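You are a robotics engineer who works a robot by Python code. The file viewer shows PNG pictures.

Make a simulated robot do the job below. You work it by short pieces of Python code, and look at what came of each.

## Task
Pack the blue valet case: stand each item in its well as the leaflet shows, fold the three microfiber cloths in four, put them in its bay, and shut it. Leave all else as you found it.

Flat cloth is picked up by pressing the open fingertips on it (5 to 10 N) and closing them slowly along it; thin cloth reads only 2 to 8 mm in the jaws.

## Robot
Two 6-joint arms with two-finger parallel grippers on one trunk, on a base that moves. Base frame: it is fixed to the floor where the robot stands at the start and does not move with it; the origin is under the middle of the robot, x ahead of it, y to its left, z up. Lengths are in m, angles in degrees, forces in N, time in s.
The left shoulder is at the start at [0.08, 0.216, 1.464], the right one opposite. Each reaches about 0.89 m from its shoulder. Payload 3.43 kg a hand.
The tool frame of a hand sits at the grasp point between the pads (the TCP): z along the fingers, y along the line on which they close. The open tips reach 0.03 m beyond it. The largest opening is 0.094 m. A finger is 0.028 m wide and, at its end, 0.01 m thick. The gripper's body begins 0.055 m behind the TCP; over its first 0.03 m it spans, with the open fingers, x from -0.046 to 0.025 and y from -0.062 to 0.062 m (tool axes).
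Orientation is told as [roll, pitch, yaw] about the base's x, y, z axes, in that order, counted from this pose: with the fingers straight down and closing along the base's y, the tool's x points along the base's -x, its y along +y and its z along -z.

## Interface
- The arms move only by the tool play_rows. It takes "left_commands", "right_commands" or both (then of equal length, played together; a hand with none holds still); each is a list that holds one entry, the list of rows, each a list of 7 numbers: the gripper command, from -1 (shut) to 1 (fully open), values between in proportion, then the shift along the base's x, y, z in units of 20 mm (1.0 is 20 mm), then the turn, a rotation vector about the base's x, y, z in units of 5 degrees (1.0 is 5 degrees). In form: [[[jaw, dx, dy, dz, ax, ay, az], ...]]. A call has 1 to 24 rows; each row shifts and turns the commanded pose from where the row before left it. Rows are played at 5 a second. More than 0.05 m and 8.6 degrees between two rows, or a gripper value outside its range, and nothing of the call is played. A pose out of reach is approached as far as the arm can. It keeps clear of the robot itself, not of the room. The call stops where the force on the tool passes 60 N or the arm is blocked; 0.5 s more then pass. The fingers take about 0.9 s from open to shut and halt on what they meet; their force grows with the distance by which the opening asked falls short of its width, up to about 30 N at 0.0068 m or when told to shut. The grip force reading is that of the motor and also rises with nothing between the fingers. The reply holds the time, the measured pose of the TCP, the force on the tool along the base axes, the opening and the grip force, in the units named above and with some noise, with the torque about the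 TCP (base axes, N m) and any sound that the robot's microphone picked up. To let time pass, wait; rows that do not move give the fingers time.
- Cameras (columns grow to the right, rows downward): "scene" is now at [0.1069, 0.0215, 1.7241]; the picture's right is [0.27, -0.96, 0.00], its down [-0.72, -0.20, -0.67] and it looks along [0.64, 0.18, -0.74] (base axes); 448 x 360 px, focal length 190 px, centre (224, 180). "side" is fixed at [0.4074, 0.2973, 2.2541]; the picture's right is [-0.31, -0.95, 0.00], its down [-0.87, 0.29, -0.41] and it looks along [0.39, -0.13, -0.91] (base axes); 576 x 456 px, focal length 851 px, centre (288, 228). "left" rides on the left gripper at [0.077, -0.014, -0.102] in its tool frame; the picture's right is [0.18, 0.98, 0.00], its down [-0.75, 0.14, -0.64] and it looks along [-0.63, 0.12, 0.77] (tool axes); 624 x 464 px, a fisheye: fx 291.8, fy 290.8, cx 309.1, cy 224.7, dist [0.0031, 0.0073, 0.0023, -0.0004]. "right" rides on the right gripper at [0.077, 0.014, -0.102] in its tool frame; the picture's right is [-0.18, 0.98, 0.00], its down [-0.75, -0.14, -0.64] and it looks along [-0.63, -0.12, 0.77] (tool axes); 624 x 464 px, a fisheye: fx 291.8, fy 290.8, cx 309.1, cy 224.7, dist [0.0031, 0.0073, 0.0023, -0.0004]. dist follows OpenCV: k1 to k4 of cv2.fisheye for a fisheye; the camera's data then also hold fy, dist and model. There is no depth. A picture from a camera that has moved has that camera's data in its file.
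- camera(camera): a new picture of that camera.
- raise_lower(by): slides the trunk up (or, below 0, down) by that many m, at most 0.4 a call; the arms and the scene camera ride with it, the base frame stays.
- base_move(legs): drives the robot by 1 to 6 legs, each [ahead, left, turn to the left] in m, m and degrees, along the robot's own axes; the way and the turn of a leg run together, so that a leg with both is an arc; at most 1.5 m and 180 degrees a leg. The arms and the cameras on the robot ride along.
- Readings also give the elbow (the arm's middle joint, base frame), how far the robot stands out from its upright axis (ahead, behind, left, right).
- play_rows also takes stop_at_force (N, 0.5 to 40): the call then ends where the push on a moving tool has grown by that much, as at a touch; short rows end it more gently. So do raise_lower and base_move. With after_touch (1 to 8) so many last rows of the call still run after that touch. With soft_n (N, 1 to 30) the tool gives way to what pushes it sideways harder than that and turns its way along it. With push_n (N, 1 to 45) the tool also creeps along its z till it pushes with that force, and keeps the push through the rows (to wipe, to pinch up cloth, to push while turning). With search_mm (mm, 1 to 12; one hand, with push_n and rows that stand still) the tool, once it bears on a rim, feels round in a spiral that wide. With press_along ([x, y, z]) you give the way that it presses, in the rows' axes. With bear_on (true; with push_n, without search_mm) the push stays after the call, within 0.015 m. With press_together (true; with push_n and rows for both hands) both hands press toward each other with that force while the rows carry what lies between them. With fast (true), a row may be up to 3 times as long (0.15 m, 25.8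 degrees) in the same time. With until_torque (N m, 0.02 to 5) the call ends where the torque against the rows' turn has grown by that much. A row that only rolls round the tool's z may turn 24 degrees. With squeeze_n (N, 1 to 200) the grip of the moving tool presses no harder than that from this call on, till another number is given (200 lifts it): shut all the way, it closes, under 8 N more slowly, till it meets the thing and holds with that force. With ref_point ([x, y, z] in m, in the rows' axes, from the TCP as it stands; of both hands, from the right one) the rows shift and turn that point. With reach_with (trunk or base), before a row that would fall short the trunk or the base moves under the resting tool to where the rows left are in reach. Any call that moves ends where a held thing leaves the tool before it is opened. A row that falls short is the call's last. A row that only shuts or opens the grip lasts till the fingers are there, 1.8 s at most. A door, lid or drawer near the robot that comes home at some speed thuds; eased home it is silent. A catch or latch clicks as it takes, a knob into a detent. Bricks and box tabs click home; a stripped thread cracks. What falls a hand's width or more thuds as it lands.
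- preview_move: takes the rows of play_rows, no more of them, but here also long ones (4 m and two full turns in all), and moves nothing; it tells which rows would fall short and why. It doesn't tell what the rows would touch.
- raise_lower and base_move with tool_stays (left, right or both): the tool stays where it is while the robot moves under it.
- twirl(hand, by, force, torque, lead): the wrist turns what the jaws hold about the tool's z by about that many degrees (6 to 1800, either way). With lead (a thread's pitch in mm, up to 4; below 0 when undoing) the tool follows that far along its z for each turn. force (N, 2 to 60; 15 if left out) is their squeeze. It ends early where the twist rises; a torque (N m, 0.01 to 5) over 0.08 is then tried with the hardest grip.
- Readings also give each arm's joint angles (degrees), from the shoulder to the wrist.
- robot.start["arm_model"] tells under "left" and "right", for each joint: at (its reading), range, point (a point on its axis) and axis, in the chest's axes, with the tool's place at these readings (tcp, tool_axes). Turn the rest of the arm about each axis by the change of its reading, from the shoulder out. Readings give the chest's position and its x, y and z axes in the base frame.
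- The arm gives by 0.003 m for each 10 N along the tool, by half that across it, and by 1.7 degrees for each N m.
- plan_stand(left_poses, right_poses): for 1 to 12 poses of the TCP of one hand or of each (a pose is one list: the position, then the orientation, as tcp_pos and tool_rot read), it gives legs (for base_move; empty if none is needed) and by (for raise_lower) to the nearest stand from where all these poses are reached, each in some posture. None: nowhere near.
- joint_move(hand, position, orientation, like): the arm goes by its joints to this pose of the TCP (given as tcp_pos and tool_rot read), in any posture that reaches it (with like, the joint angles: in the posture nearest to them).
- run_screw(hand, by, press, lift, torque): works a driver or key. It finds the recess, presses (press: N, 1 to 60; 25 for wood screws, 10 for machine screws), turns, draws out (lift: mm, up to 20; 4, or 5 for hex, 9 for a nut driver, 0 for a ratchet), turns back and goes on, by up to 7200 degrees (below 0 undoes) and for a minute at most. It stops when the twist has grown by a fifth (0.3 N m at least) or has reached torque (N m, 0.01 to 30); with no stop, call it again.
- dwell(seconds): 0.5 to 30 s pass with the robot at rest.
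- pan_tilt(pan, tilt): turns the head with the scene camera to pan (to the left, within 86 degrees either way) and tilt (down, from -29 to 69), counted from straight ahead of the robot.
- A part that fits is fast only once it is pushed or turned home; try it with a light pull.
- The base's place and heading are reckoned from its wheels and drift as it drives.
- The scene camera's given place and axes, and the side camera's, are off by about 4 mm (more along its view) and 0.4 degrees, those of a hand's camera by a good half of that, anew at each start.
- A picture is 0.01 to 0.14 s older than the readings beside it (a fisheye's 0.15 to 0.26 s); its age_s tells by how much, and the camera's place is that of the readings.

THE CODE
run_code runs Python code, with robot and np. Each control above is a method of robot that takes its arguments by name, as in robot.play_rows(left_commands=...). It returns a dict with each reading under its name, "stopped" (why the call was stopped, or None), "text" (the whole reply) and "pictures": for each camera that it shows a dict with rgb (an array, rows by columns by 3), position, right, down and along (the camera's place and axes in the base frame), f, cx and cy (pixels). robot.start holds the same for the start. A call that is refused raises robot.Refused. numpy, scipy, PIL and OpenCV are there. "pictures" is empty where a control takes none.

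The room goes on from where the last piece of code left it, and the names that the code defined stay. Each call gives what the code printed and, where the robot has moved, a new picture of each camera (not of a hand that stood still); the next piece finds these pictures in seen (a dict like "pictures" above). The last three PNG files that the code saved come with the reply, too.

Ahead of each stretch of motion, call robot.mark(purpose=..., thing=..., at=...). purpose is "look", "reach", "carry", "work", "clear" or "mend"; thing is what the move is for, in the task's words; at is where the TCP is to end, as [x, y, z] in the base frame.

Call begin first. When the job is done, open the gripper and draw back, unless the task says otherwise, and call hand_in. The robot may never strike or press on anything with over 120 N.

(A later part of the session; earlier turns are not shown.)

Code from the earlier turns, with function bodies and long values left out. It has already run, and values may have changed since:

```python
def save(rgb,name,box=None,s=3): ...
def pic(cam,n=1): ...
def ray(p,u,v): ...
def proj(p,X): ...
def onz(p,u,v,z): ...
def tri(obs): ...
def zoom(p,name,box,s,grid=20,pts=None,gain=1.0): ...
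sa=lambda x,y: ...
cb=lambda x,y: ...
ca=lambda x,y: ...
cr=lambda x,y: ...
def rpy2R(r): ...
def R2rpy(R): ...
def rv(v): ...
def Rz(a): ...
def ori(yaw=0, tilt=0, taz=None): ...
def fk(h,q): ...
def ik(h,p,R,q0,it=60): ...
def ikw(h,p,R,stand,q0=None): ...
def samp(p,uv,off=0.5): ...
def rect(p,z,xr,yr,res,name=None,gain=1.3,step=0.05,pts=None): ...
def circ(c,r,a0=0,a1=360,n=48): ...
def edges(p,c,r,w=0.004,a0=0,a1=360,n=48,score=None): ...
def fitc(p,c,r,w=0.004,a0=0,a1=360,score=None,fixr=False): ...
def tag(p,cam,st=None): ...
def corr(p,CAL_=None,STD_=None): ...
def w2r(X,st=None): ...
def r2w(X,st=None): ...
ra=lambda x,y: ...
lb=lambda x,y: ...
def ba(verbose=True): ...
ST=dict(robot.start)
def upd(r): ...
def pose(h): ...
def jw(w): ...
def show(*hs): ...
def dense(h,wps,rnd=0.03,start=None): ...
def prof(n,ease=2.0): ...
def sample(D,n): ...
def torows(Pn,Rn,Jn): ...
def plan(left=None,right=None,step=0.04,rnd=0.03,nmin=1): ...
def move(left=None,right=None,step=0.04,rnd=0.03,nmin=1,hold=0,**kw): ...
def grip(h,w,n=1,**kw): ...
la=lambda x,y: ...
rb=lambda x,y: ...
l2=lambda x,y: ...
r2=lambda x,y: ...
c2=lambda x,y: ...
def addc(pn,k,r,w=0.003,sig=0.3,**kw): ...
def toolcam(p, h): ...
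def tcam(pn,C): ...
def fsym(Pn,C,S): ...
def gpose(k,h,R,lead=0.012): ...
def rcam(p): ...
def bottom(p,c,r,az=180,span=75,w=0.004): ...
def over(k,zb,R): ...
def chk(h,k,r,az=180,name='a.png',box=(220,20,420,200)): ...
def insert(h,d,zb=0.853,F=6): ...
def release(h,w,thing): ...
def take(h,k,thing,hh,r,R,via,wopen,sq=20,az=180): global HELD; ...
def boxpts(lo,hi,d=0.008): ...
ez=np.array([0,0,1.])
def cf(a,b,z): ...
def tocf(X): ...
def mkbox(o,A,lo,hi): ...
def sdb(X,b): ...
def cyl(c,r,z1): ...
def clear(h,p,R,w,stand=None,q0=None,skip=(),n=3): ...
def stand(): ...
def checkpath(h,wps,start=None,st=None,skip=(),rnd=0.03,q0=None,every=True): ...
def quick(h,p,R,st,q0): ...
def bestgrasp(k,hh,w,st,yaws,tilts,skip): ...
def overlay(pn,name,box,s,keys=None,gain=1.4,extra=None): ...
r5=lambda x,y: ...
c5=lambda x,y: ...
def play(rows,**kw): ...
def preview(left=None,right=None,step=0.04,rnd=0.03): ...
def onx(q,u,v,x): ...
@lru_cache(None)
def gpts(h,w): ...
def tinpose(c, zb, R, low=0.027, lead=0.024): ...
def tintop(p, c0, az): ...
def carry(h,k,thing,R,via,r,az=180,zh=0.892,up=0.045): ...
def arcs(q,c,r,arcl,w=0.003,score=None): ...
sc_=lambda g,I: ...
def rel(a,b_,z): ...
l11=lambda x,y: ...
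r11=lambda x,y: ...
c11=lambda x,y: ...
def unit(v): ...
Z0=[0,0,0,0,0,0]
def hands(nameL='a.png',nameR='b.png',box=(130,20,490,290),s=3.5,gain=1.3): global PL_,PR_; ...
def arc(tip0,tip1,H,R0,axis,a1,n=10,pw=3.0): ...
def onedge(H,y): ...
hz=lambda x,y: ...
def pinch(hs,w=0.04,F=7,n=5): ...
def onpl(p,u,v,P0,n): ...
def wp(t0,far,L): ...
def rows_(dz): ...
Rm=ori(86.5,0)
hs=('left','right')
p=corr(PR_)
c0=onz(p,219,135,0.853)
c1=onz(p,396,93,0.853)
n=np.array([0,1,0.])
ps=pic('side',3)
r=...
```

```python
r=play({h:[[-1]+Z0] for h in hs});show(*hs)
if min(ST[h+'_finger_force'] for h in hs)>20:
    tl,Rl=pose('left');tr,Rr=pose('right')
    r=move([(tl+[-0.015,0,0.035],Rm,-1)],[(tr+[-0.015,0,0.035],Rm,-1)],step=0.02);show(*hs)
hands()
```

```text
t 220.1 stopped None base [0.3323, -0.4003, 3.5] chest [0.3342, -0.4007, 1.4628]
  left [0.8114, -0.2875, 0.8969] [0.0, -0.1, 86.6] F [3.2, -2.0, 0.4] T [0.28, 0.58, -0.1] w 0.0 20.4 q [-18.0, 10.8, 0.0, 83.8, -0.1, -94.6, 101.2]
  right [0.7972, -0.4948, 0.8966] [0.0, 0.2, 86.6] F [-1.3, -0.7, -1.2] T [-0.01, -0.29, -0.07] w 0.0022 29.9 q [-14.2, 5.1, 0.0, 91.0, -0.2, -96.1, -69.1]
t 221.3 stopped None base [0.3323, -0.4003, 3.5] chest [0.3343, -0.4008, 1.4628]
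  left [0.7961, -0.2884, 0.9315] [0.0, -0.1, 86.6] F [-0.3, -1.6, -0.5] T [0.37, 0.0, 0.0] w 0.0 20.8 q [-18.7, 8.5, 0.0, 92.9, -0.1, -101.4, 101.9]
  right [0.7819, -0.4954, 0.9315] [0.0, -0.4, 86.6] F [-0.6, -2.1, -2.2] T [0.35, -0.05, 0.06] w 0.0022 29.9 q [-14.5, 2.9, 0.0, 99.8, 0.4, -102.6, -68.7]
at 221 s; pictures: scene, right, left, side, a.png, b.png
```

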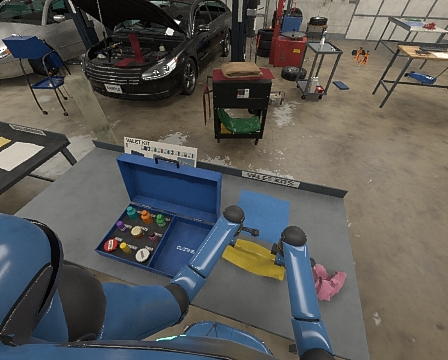

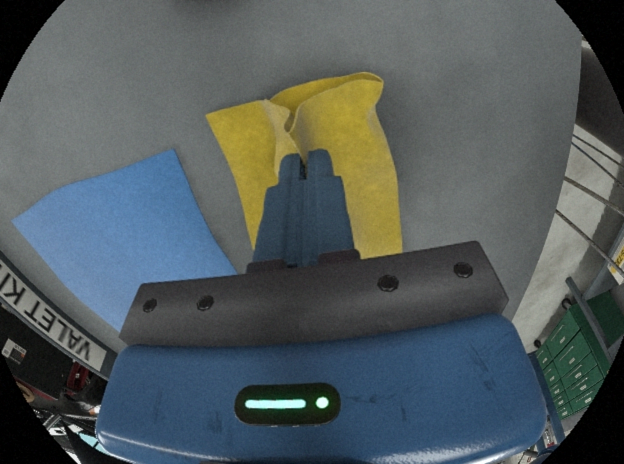

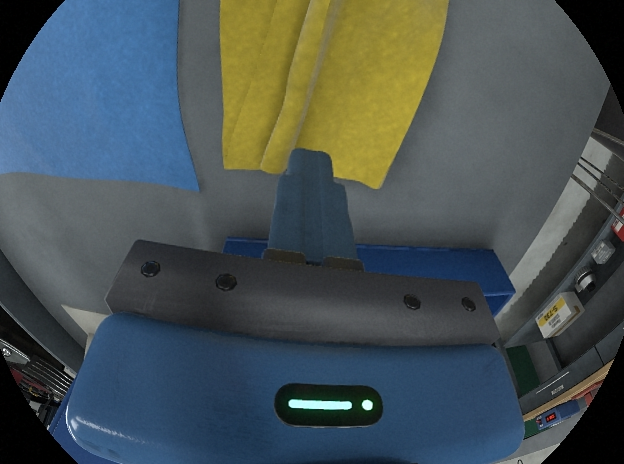

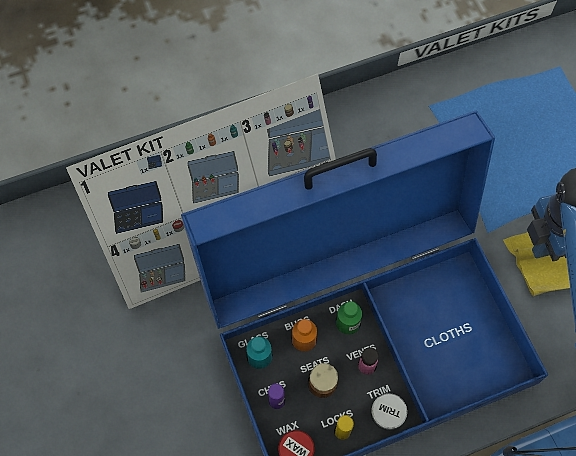

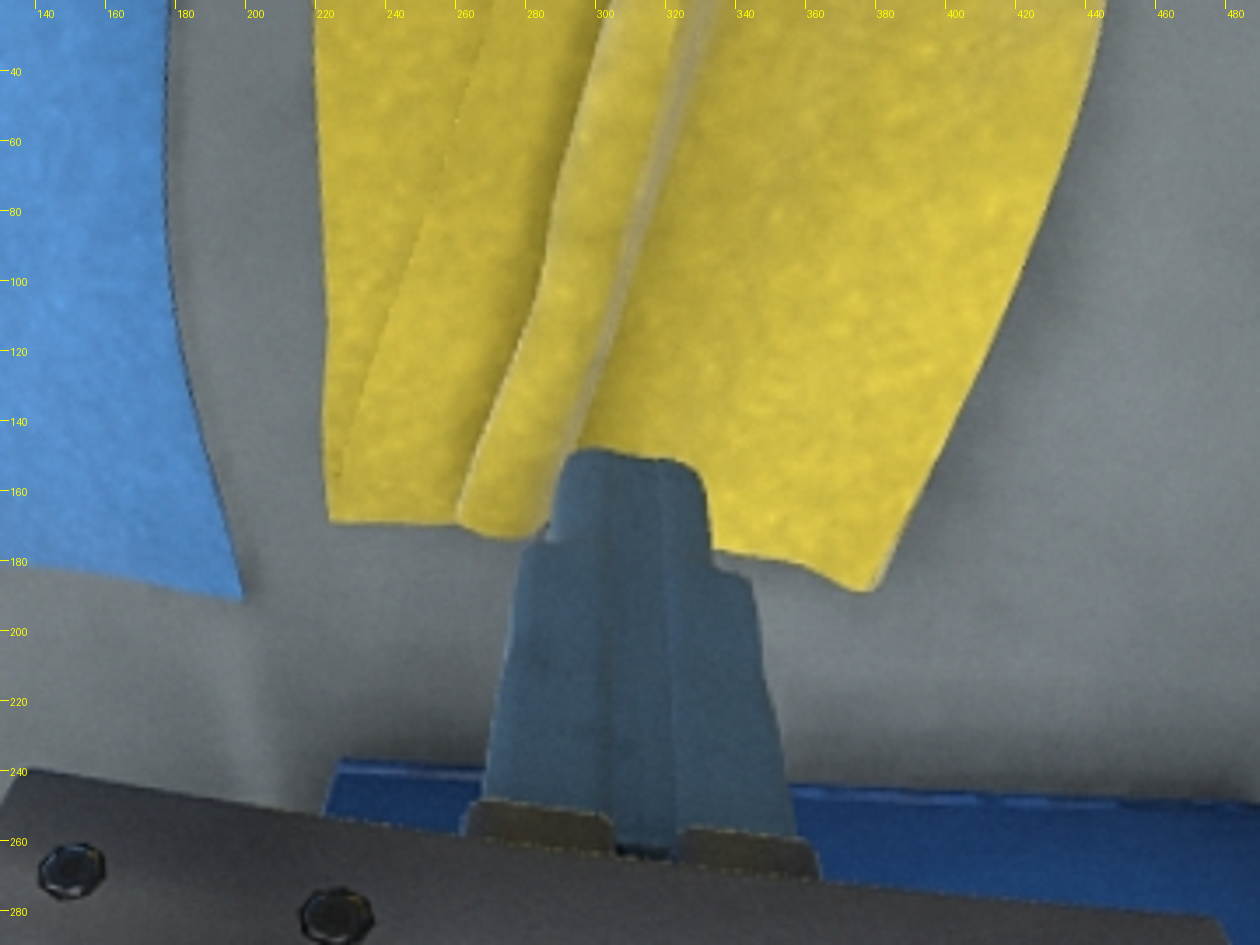

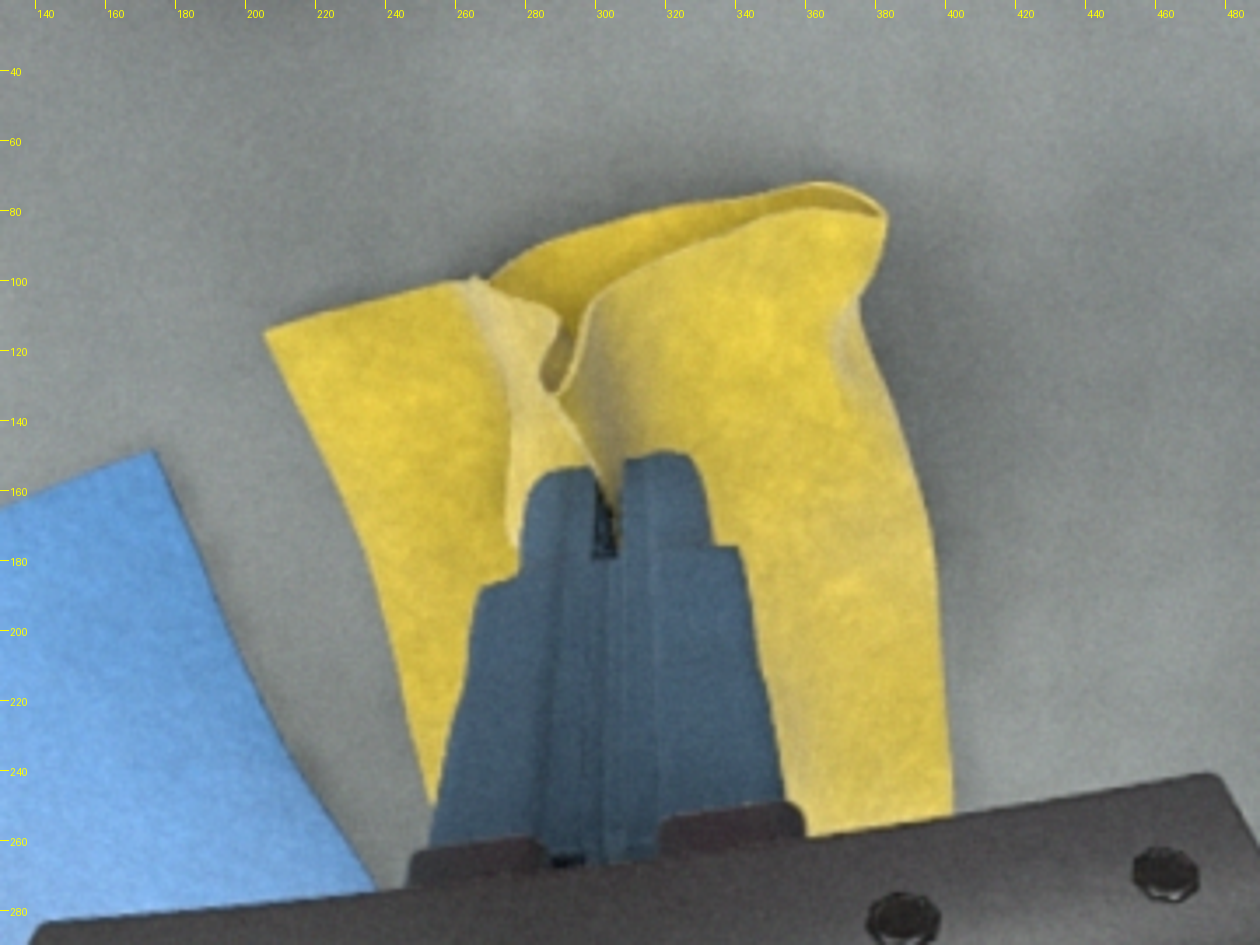

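```python
pl=corr(PL_)
_=rect(pl,0.864,(0.70,0.90),(-0.42,-0.22),0.00025,'a.png',step=0.02,gain=1.1)
ps=pic('side',3);zoom(ps,'c.png',(480,200,576,310),9,gain=1.3)
for z in (0.856,0.864,0.872):print(z,onz(pl,273,150,z),onz(pl,284,120,z),onz(pl,296,120,z))
```

```text
0.856 [ 0.8167 -0.2788  0.856 ] [ 0.8112 -0.3013  0.856 ] [ 0.8035 -0.3021  0.856 ]
0.864 [ 0.8161 -0.2827  0.864 ] [ 0.8108 -0.3042  0.864 ] [ 0.8035 -0.305   0.864 ]
0.872 [ 0.8155 -0.2866  0.872 ] [ 0.8104 -0.307   0.872 ] [ 0.8035 -0.3078  0.872 ]
at 221 s; pictures: a.png, c.png
```

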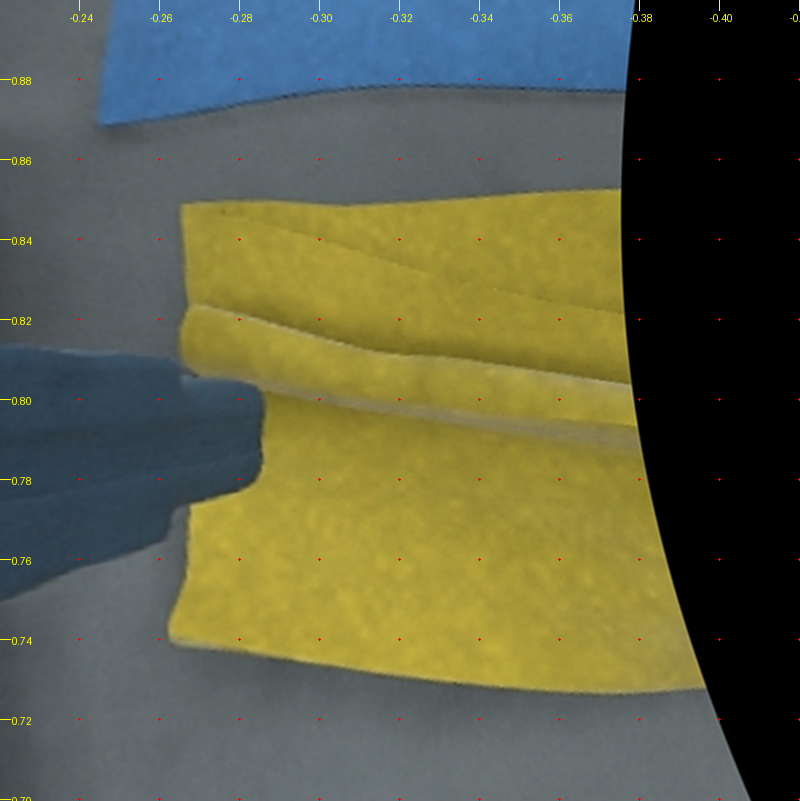

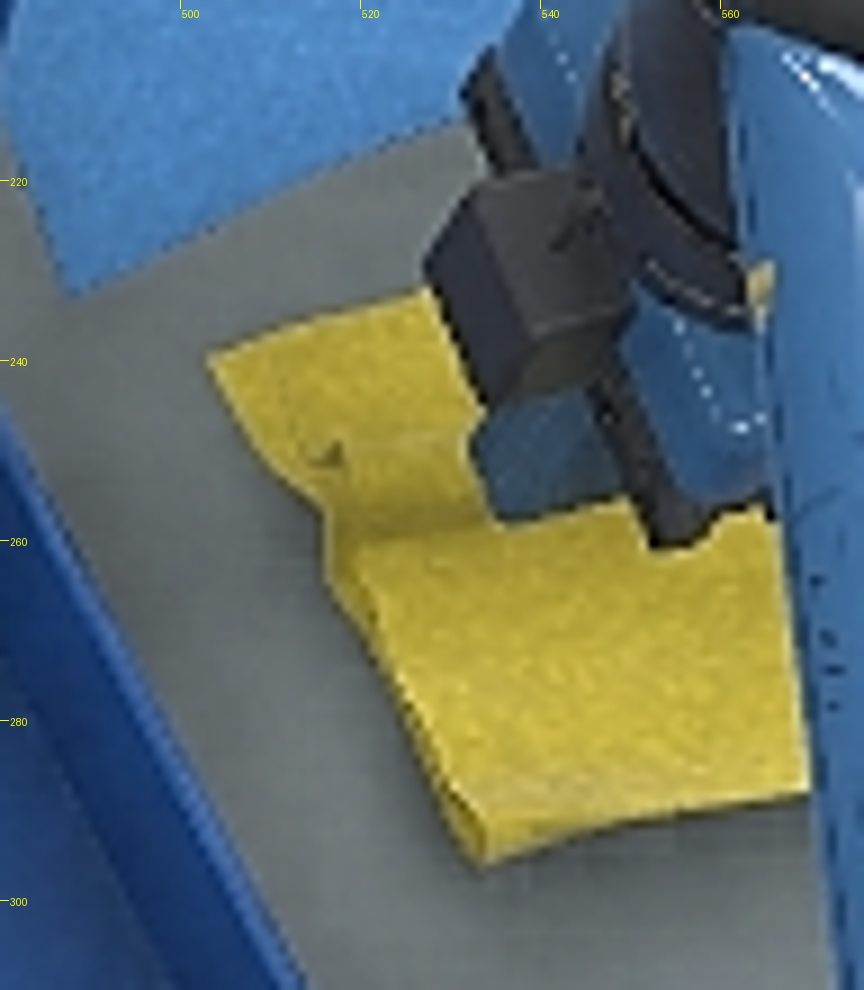

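```python
gL=np.array([0.8065,-0.303,0.888]);Rm2=ori(82,0)
robot.mark(purpose='mend',thing='yellow microfiber cloth',at=list(gL))
r=move([(gL+ez*0.028,Rm2,jw(0.034)),(gL,Rm2,jw(0.034))],step=0.014,rnd=0.006);show('left')
r=play({'left':[[jw(0.02)]+Z0,[-1]+Z0]});show('left')
hands()
```

```text
t 222.8 stopped None base [0.3323, -0.4003, 3.5] chest [0.3343, -0.4007, 1.4628]
  left [0.8069, -0.3022, 0.8876] [-0.1, 0.3, 82.0] F [1.4, -0.3, 2.0] T [0.17, 0.4, -0.1] w 0.034 0.1 q [-19.9, 10.7, 0.0, 82.2, 0.3, -92.8, 98.5]
t 224.0 stopped None base [0.3323, -0.4003, 3.5] chest [0.3342, -0.4007, 1.4628]
  left [0.8064, -0.3026, 0.8883] [-0.1, 0.3, 82.0] F [1.2, -0.6, 2.5] T [0.25, 0.35, -0.14] w 0.0092 29.8 q [-20.0, 10.7, 0.0, 82.4, 0.3, -92.9, 98.6]
at 224 s; pictures: scene, left, side, a.png, b.png
```

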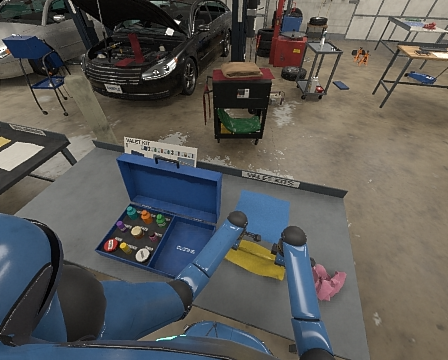

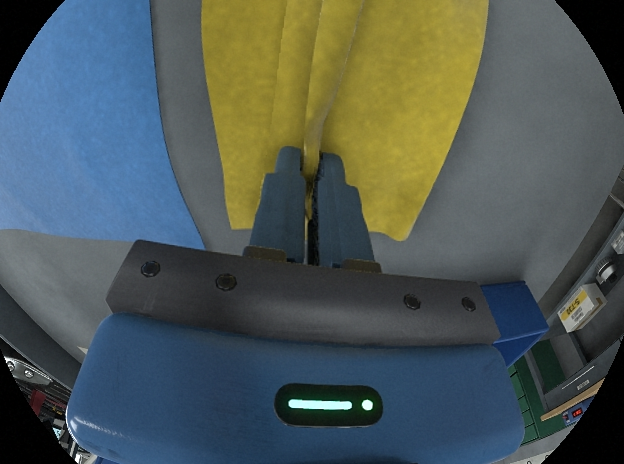

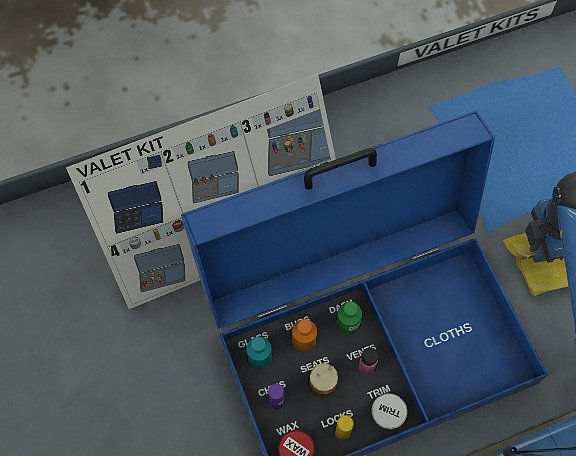

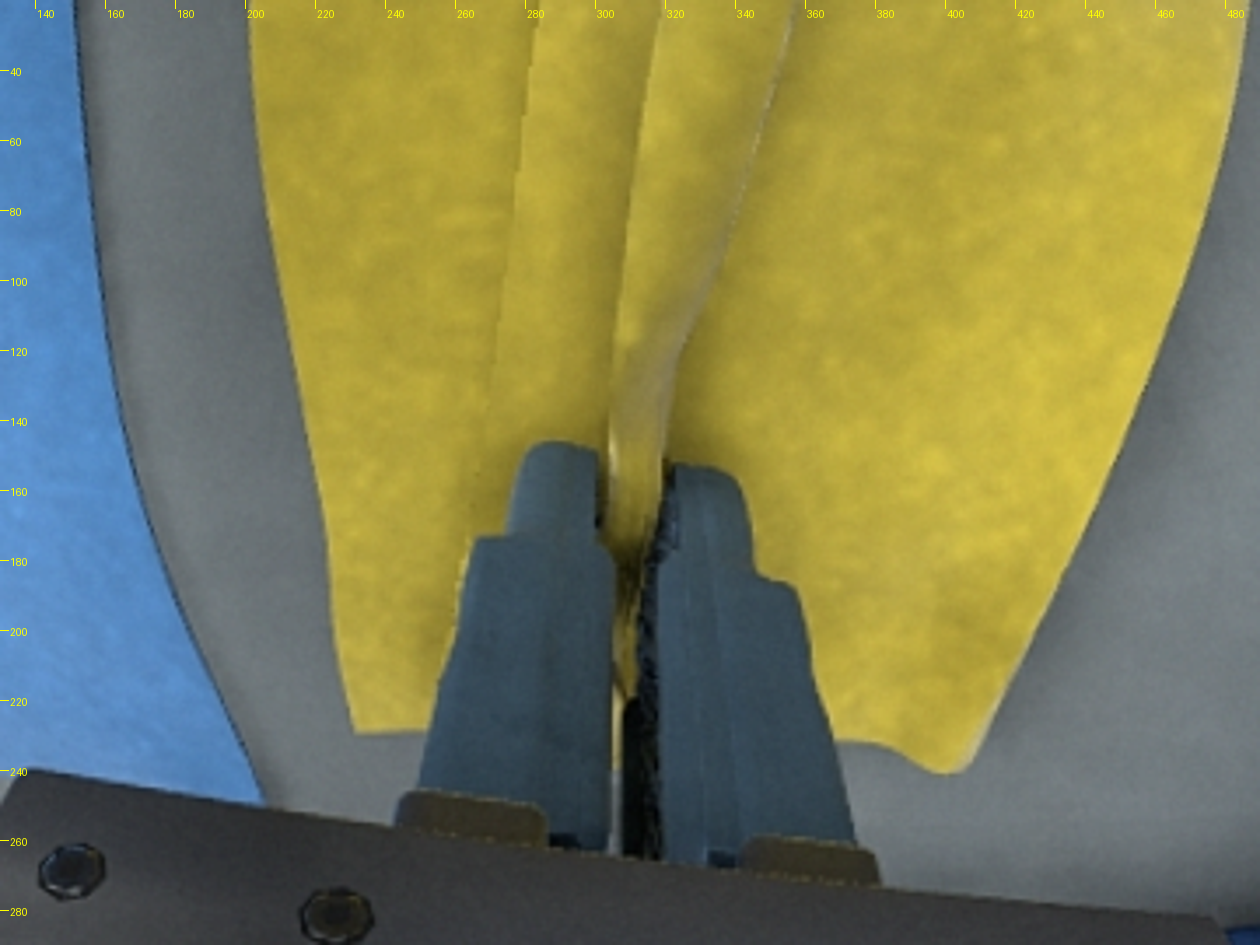

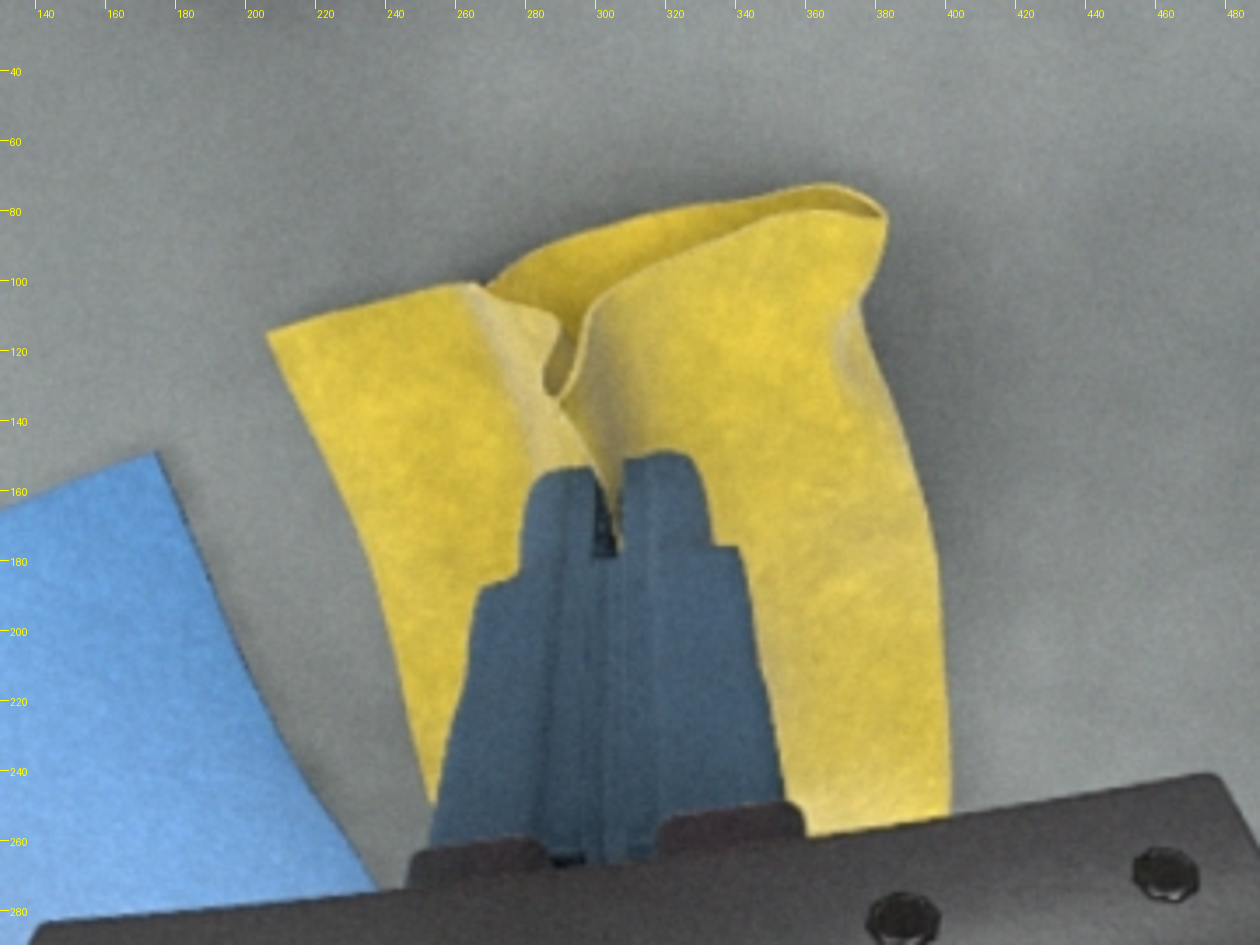

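```python
tl,Rl=pose('left');tr,Rr=pose('right')
r=move([(tl+[-0.008,0,0.025],Rl,-1),(np.array([0.775,-0.300,0.945]),Rm,-1)],[(np.array([0.762,-0.495,0.945]),Rm,-1)],step=0.02);show(*hs)
hands()
```

```text
t 225.4 stopped None base [0.3323, -0.4003, 3.5] chest [0.3343, -0.4008, 1.4628]
  left [0.7745, -0.2998, 0.9446] [0.2, -0.2, 86.5] F [0.5, -0.7, 0.5] T [0.11, 0.32, 0.14] w 0.0092 30.4 q [-21.1, 6.1, 0.0, 98.3, -0.1, -104.6, 104.3]
  right [0.7623, -0.4946, 0.9448] [-0.2, 0.1, 86.6] F [-0.6, -0.2, 0.3] T [0.14, -0.11, 0.01] w 0.0022 30.3 q [-15.9, 0.3, 0.0, 105.2, -0.2, -105.4, -67.4]
at 225 s; pictures: scene, right, left, side, a.png, b.png
```

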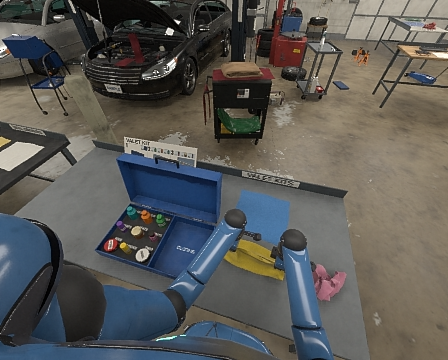

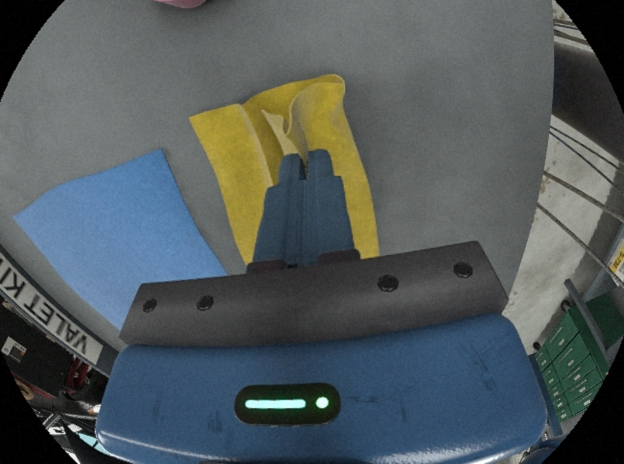

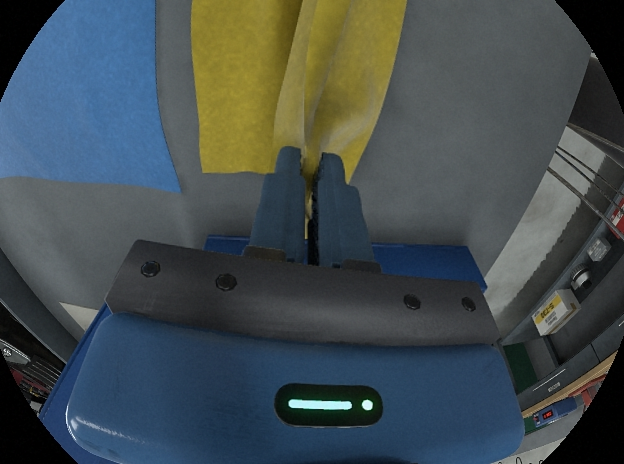

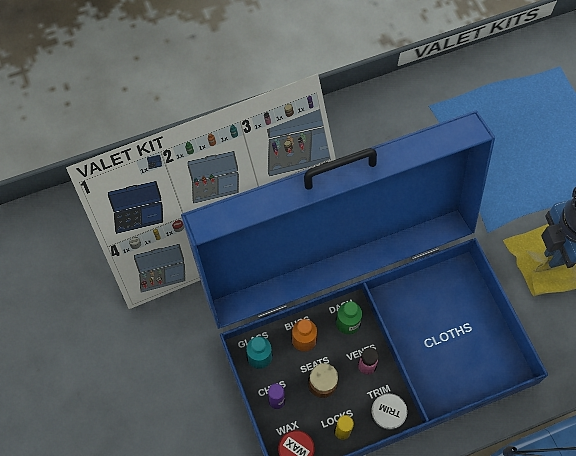

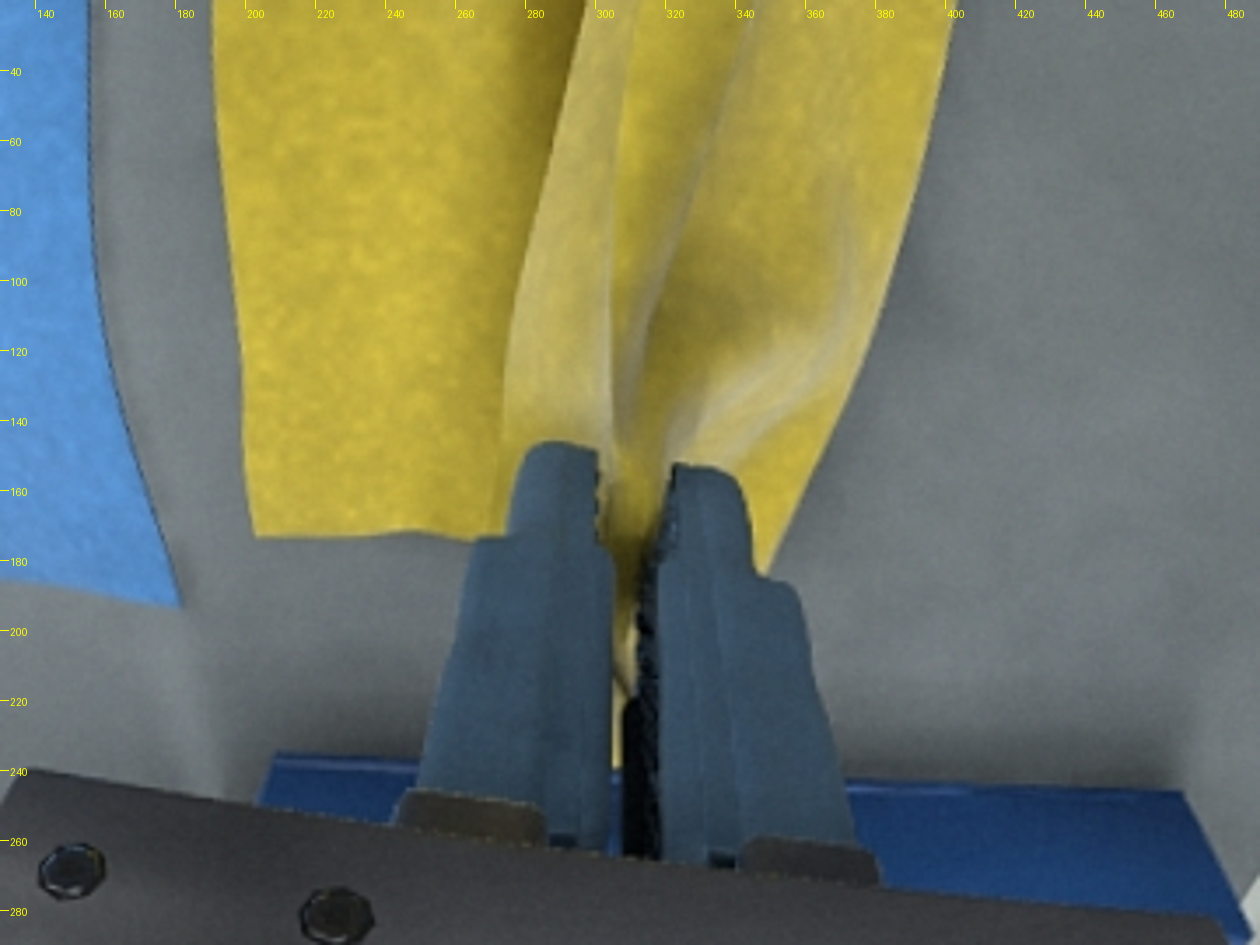

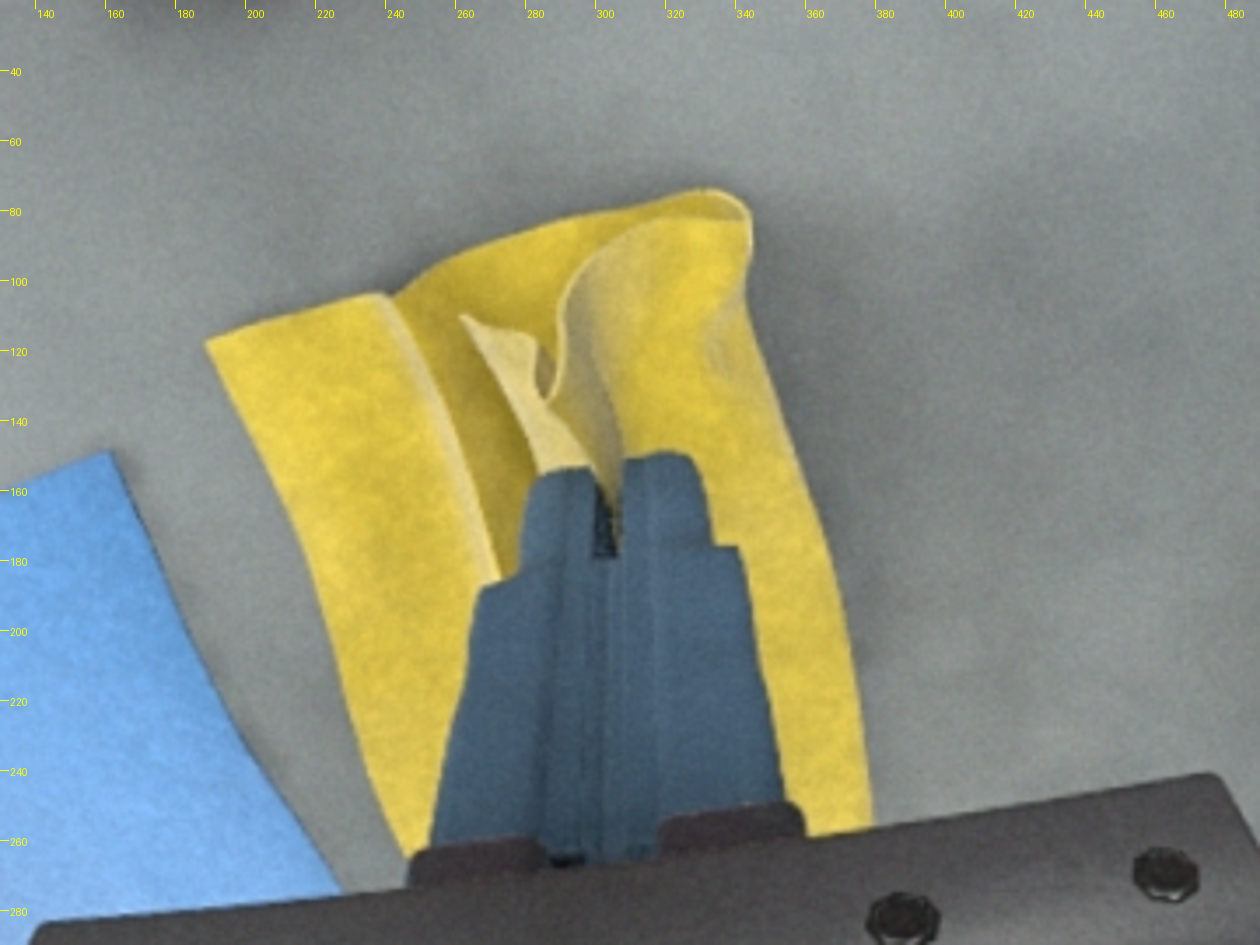

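```python
def wpp(L,y,dx=0):
    out=[]
    for x,z,tilt in L:
        R=ori(87,tilt,-3);out.append((np.array([x+dx,y,z])-R[:,2]*.03,R,-1))
    return out
L=[(0.745,0.940,3),(0.70,0.938,7),(0.655,0.912,10),(0.625,0.878,12),(0.612,0.864,12)]
WL=wpp(L,-0.294);WR=wpp(L,-0.497,-0.010)
if preview(WL,WR,step=0.025,rnd=0.015):
    robot.mark(purpose='mend',thing='yellow microfiber cloth',at=list(WL[-1][0]))
    r=move(WL,WR,step=0.025,rnd=0.015);show(*hs);hands(box=(0,0,480,300),s=2.6)
```

```text
every row is in reach
t 228.0 stopped None base [0.3324, -0.4003, 3.5] chest [0.3341, -0.4007, 1.4628]
  left [0.6062, -0.2939, 0.893] [-11.8, 0.1, 86.9] F [1.3, -0.8, 0.6] T [0.1, 0.29, -0.01] w 0.0095 30.0 q [-37.4, -25.3, 0.0, 117.4, -6.0, -81.9, 121.3]
  right [0.5947, -0.4967, 0.8941] [-11.7, 0.1, 86.5] F [0.1, 0.7, 0.1] T [0.2, 0.02, 0.12] w 0.0022 29.9 q [-39.5, -29.4, 0.0, 119.9, -8.6, -82.5, -43.2]
at 228 s; pictures: scene, right, left, side, a.png, b.png
```

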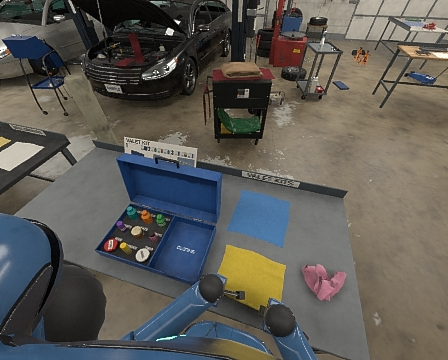

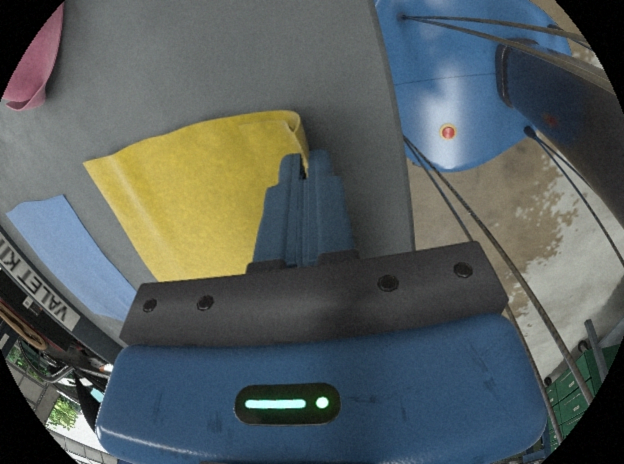

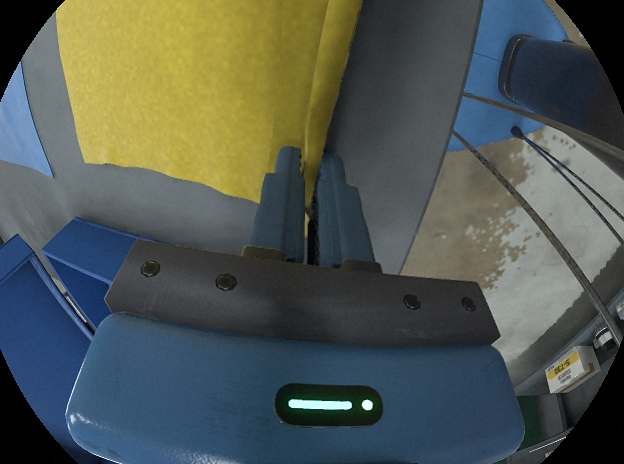

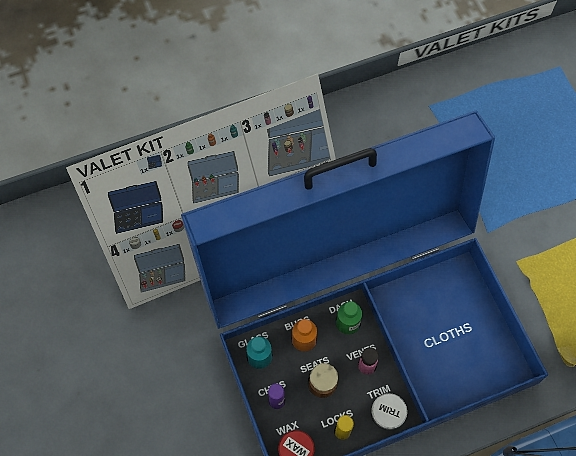

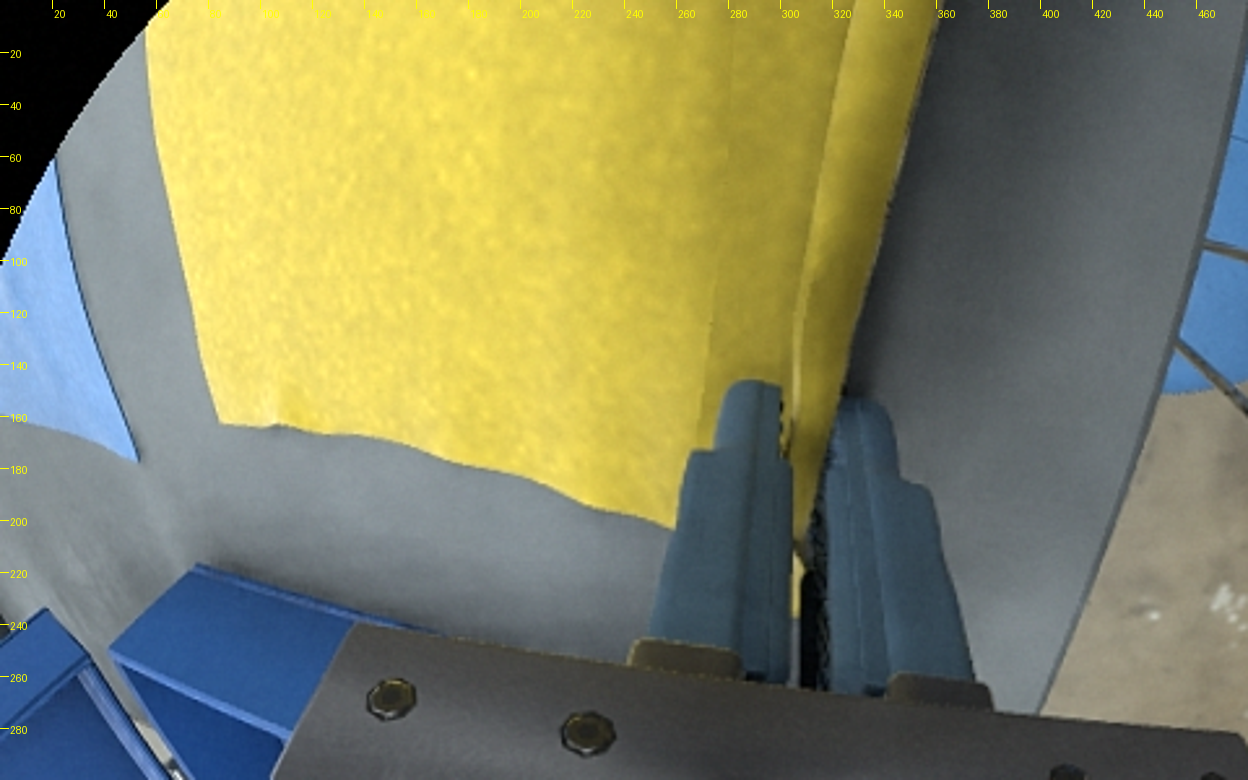

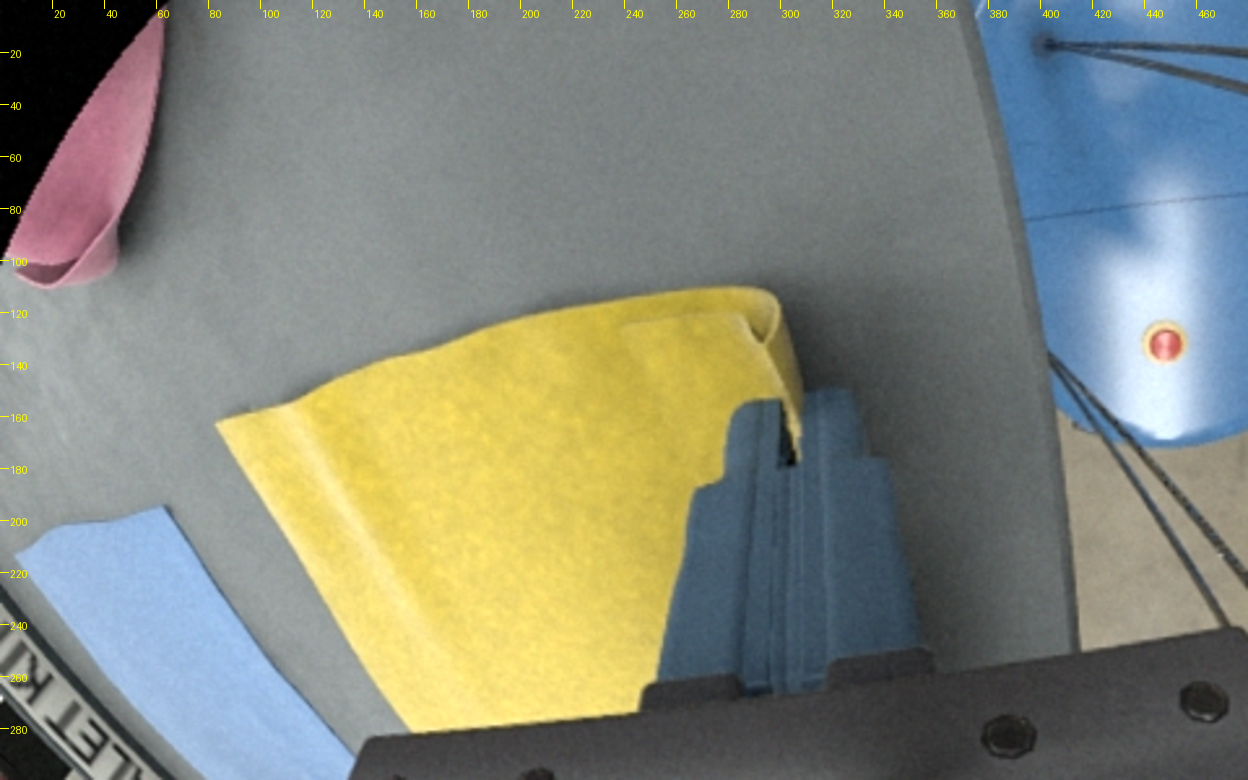

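```python
p=corr(PR_);pl=corr(PL_)
print('L far',onz(pl,84,162,0.853),'R far',onz(p,83,163,0.853),'R flap',onz(p,240,124,0.855),'L flap',onz(pl,270,150,0.855))
sc3=tag(pic('scene',8),'scene');ps=corr(tag(pic('side',3),'side'))
print('side L far',onz(ps,518,260,0.853))
_=rect(corr(sc3),0.853,(0.5,1.2),(-0.9,-0.2),0.0008,'c.png')
_=rect(pl,0.853,(0.56,0.90),(-0.50,-0.20),0.0004,'a.png',step=0.02,gain=1.0)
_=rect(p,0.853,(0.56,0.90),(-0.70,-0.40),0.0004,'b.png',step=0.02,gain=1.0)
```

```text
L far [ 0.8052 -0.2635  0.853 ] R far [ 0.7988 -0.5385  0.853 ] R flap [ 0.6337 -0.5306  0.855 ] L flap [ 0.6343 -0.3003  0.855 ]
side L far [ 0.8089 -0.266   0.853 ]
at 228 s; pictures: c.png, a.png, b.png
```

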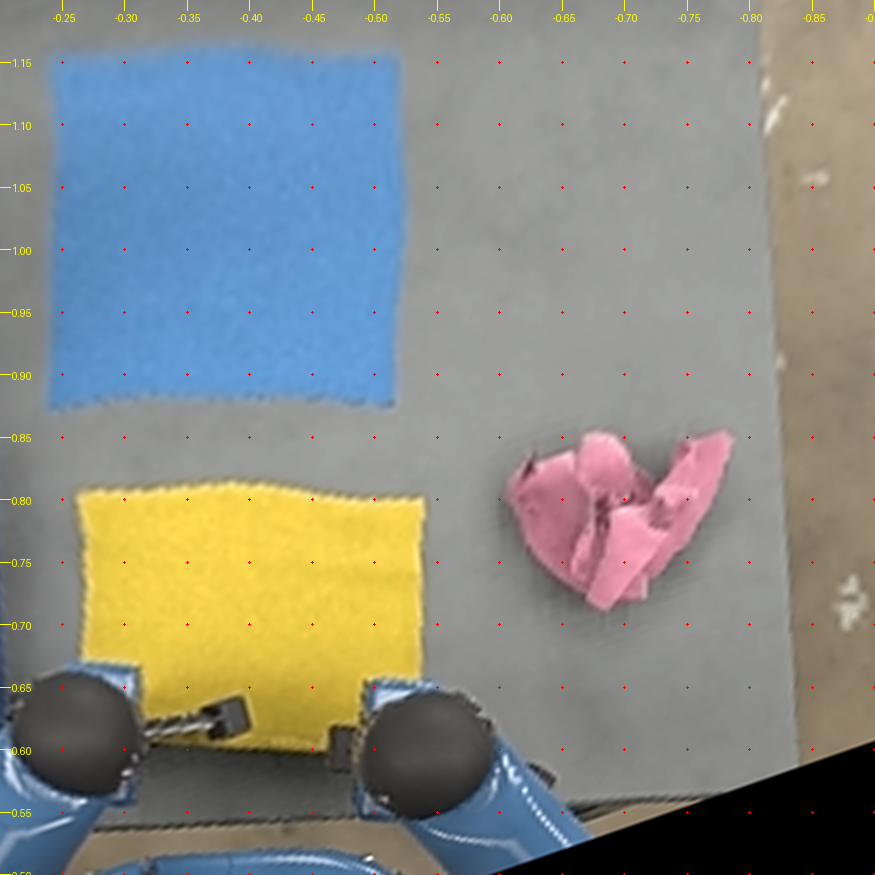

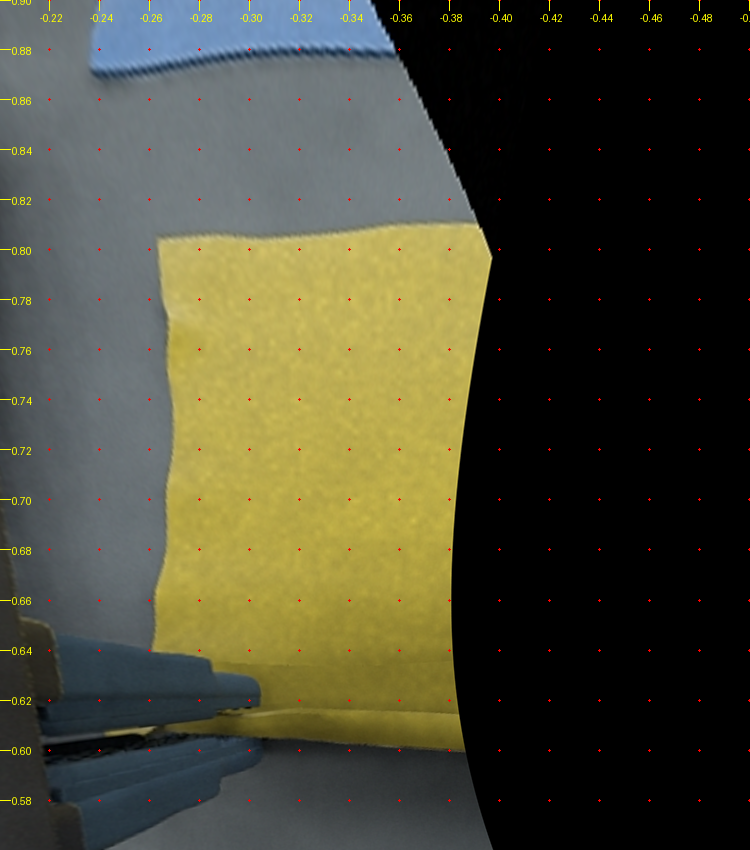

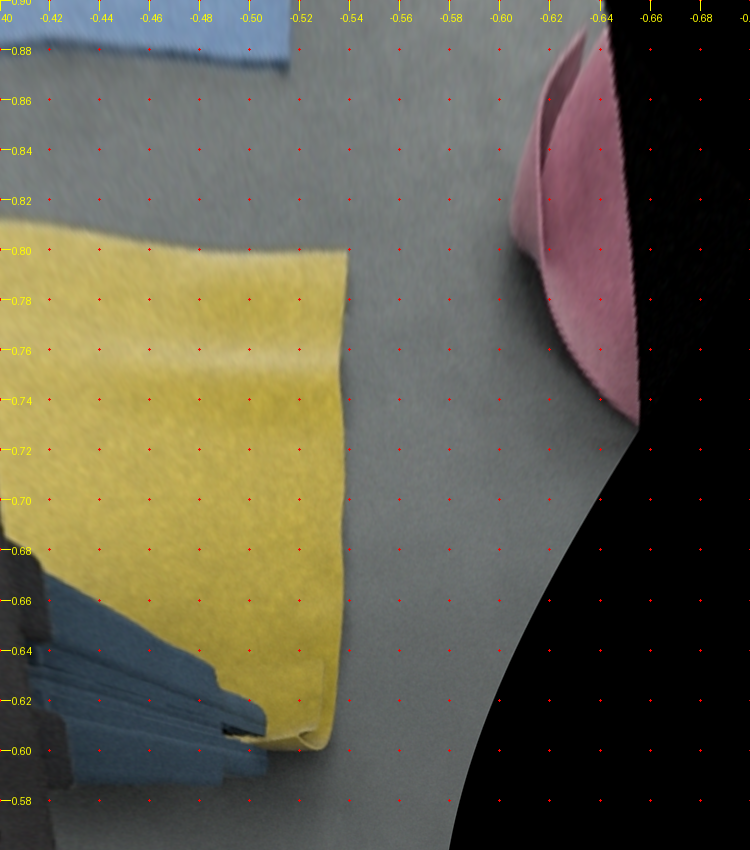

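```python
tl,Rl=pose('left');tr,Rr=pose('right');Rm=ori(88.7,0)
gL=np.array([0.666,-0.300,0.884]);gR=np.array([0.6605,-0.500,0.884])
WL=[(tl+[-0.012,0,0.0],Rl,jw(0.028)),(tl+[-0.026,0,0.012],Rl,jw(0.03)),(tl+[-0.015,0,0.045],None,jw(0.035)),(gL+ez*0.045,Rm,jw(0.047)),(gL+ez*0.02,Rm,jw(0.047))]
WR=[(tr+[-0.012,0,0.0],Rr,jw(0.028)),(tr+[-0.026,0,0.012],Rr,jw(0.03)),(tr+[-0.015,0,0.045],None,jw(0.035)),(gR+ez*0.045,Rm,jw(0.047)),(gR+ez*0.02,Rm,jw(0.047))]
if preview(WL,WR,step=0.018,rnd=0.008):
    robot.mark(purpose='reach',thing='yellow microfiber cloth',at=list(gL))
    play({h:[[jw(0.02)]+Z0] for h in hs})
    r=move(WL,WR,step=0.018,rnd=0.008);show(*hs);hands()
    p=corr(PR_);pl=corr(PL_)
    _=rect(pl,0.853,(0.56,0.84),(-0.48,-0.22),0.0003,'a.png',step=0.02,gain=1.0)
    _=rect(p,0.853,(0.56,0.84),(-0.64,-0.38),0.0003,'b.png',step=0.02,gain=1.0)
```

```text
every row is in reach
t 231.6 stopped None base [0.3323, -0.4003, 3.5] chest [0.3343, -0.4007, 1.4628]
  left [0.6663, -0.3002, 0.9039] [0.1, 0.1, 88.9] F [1.5, -2.0, -2.0] T [0.27, 0.33, 0.13] w 0.0475 0.1 q [-27.5, -10.4, 0.0, 108.7, 0.1, -98.4, 113.1]
  right [0.6611, -0.5005, 0.9038] [-0.3, -0.3, 88.8] F [-0.4, -1.5, 2.2] T [0.25, -0.08, 0.18] w 0.0473 0.1 q [-21.8, -15.6, 0.0, 113.2, 0.2, -97.2, -63.6]
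at 232 s; pictures: scene, right, left, side, a.png, b.png
```

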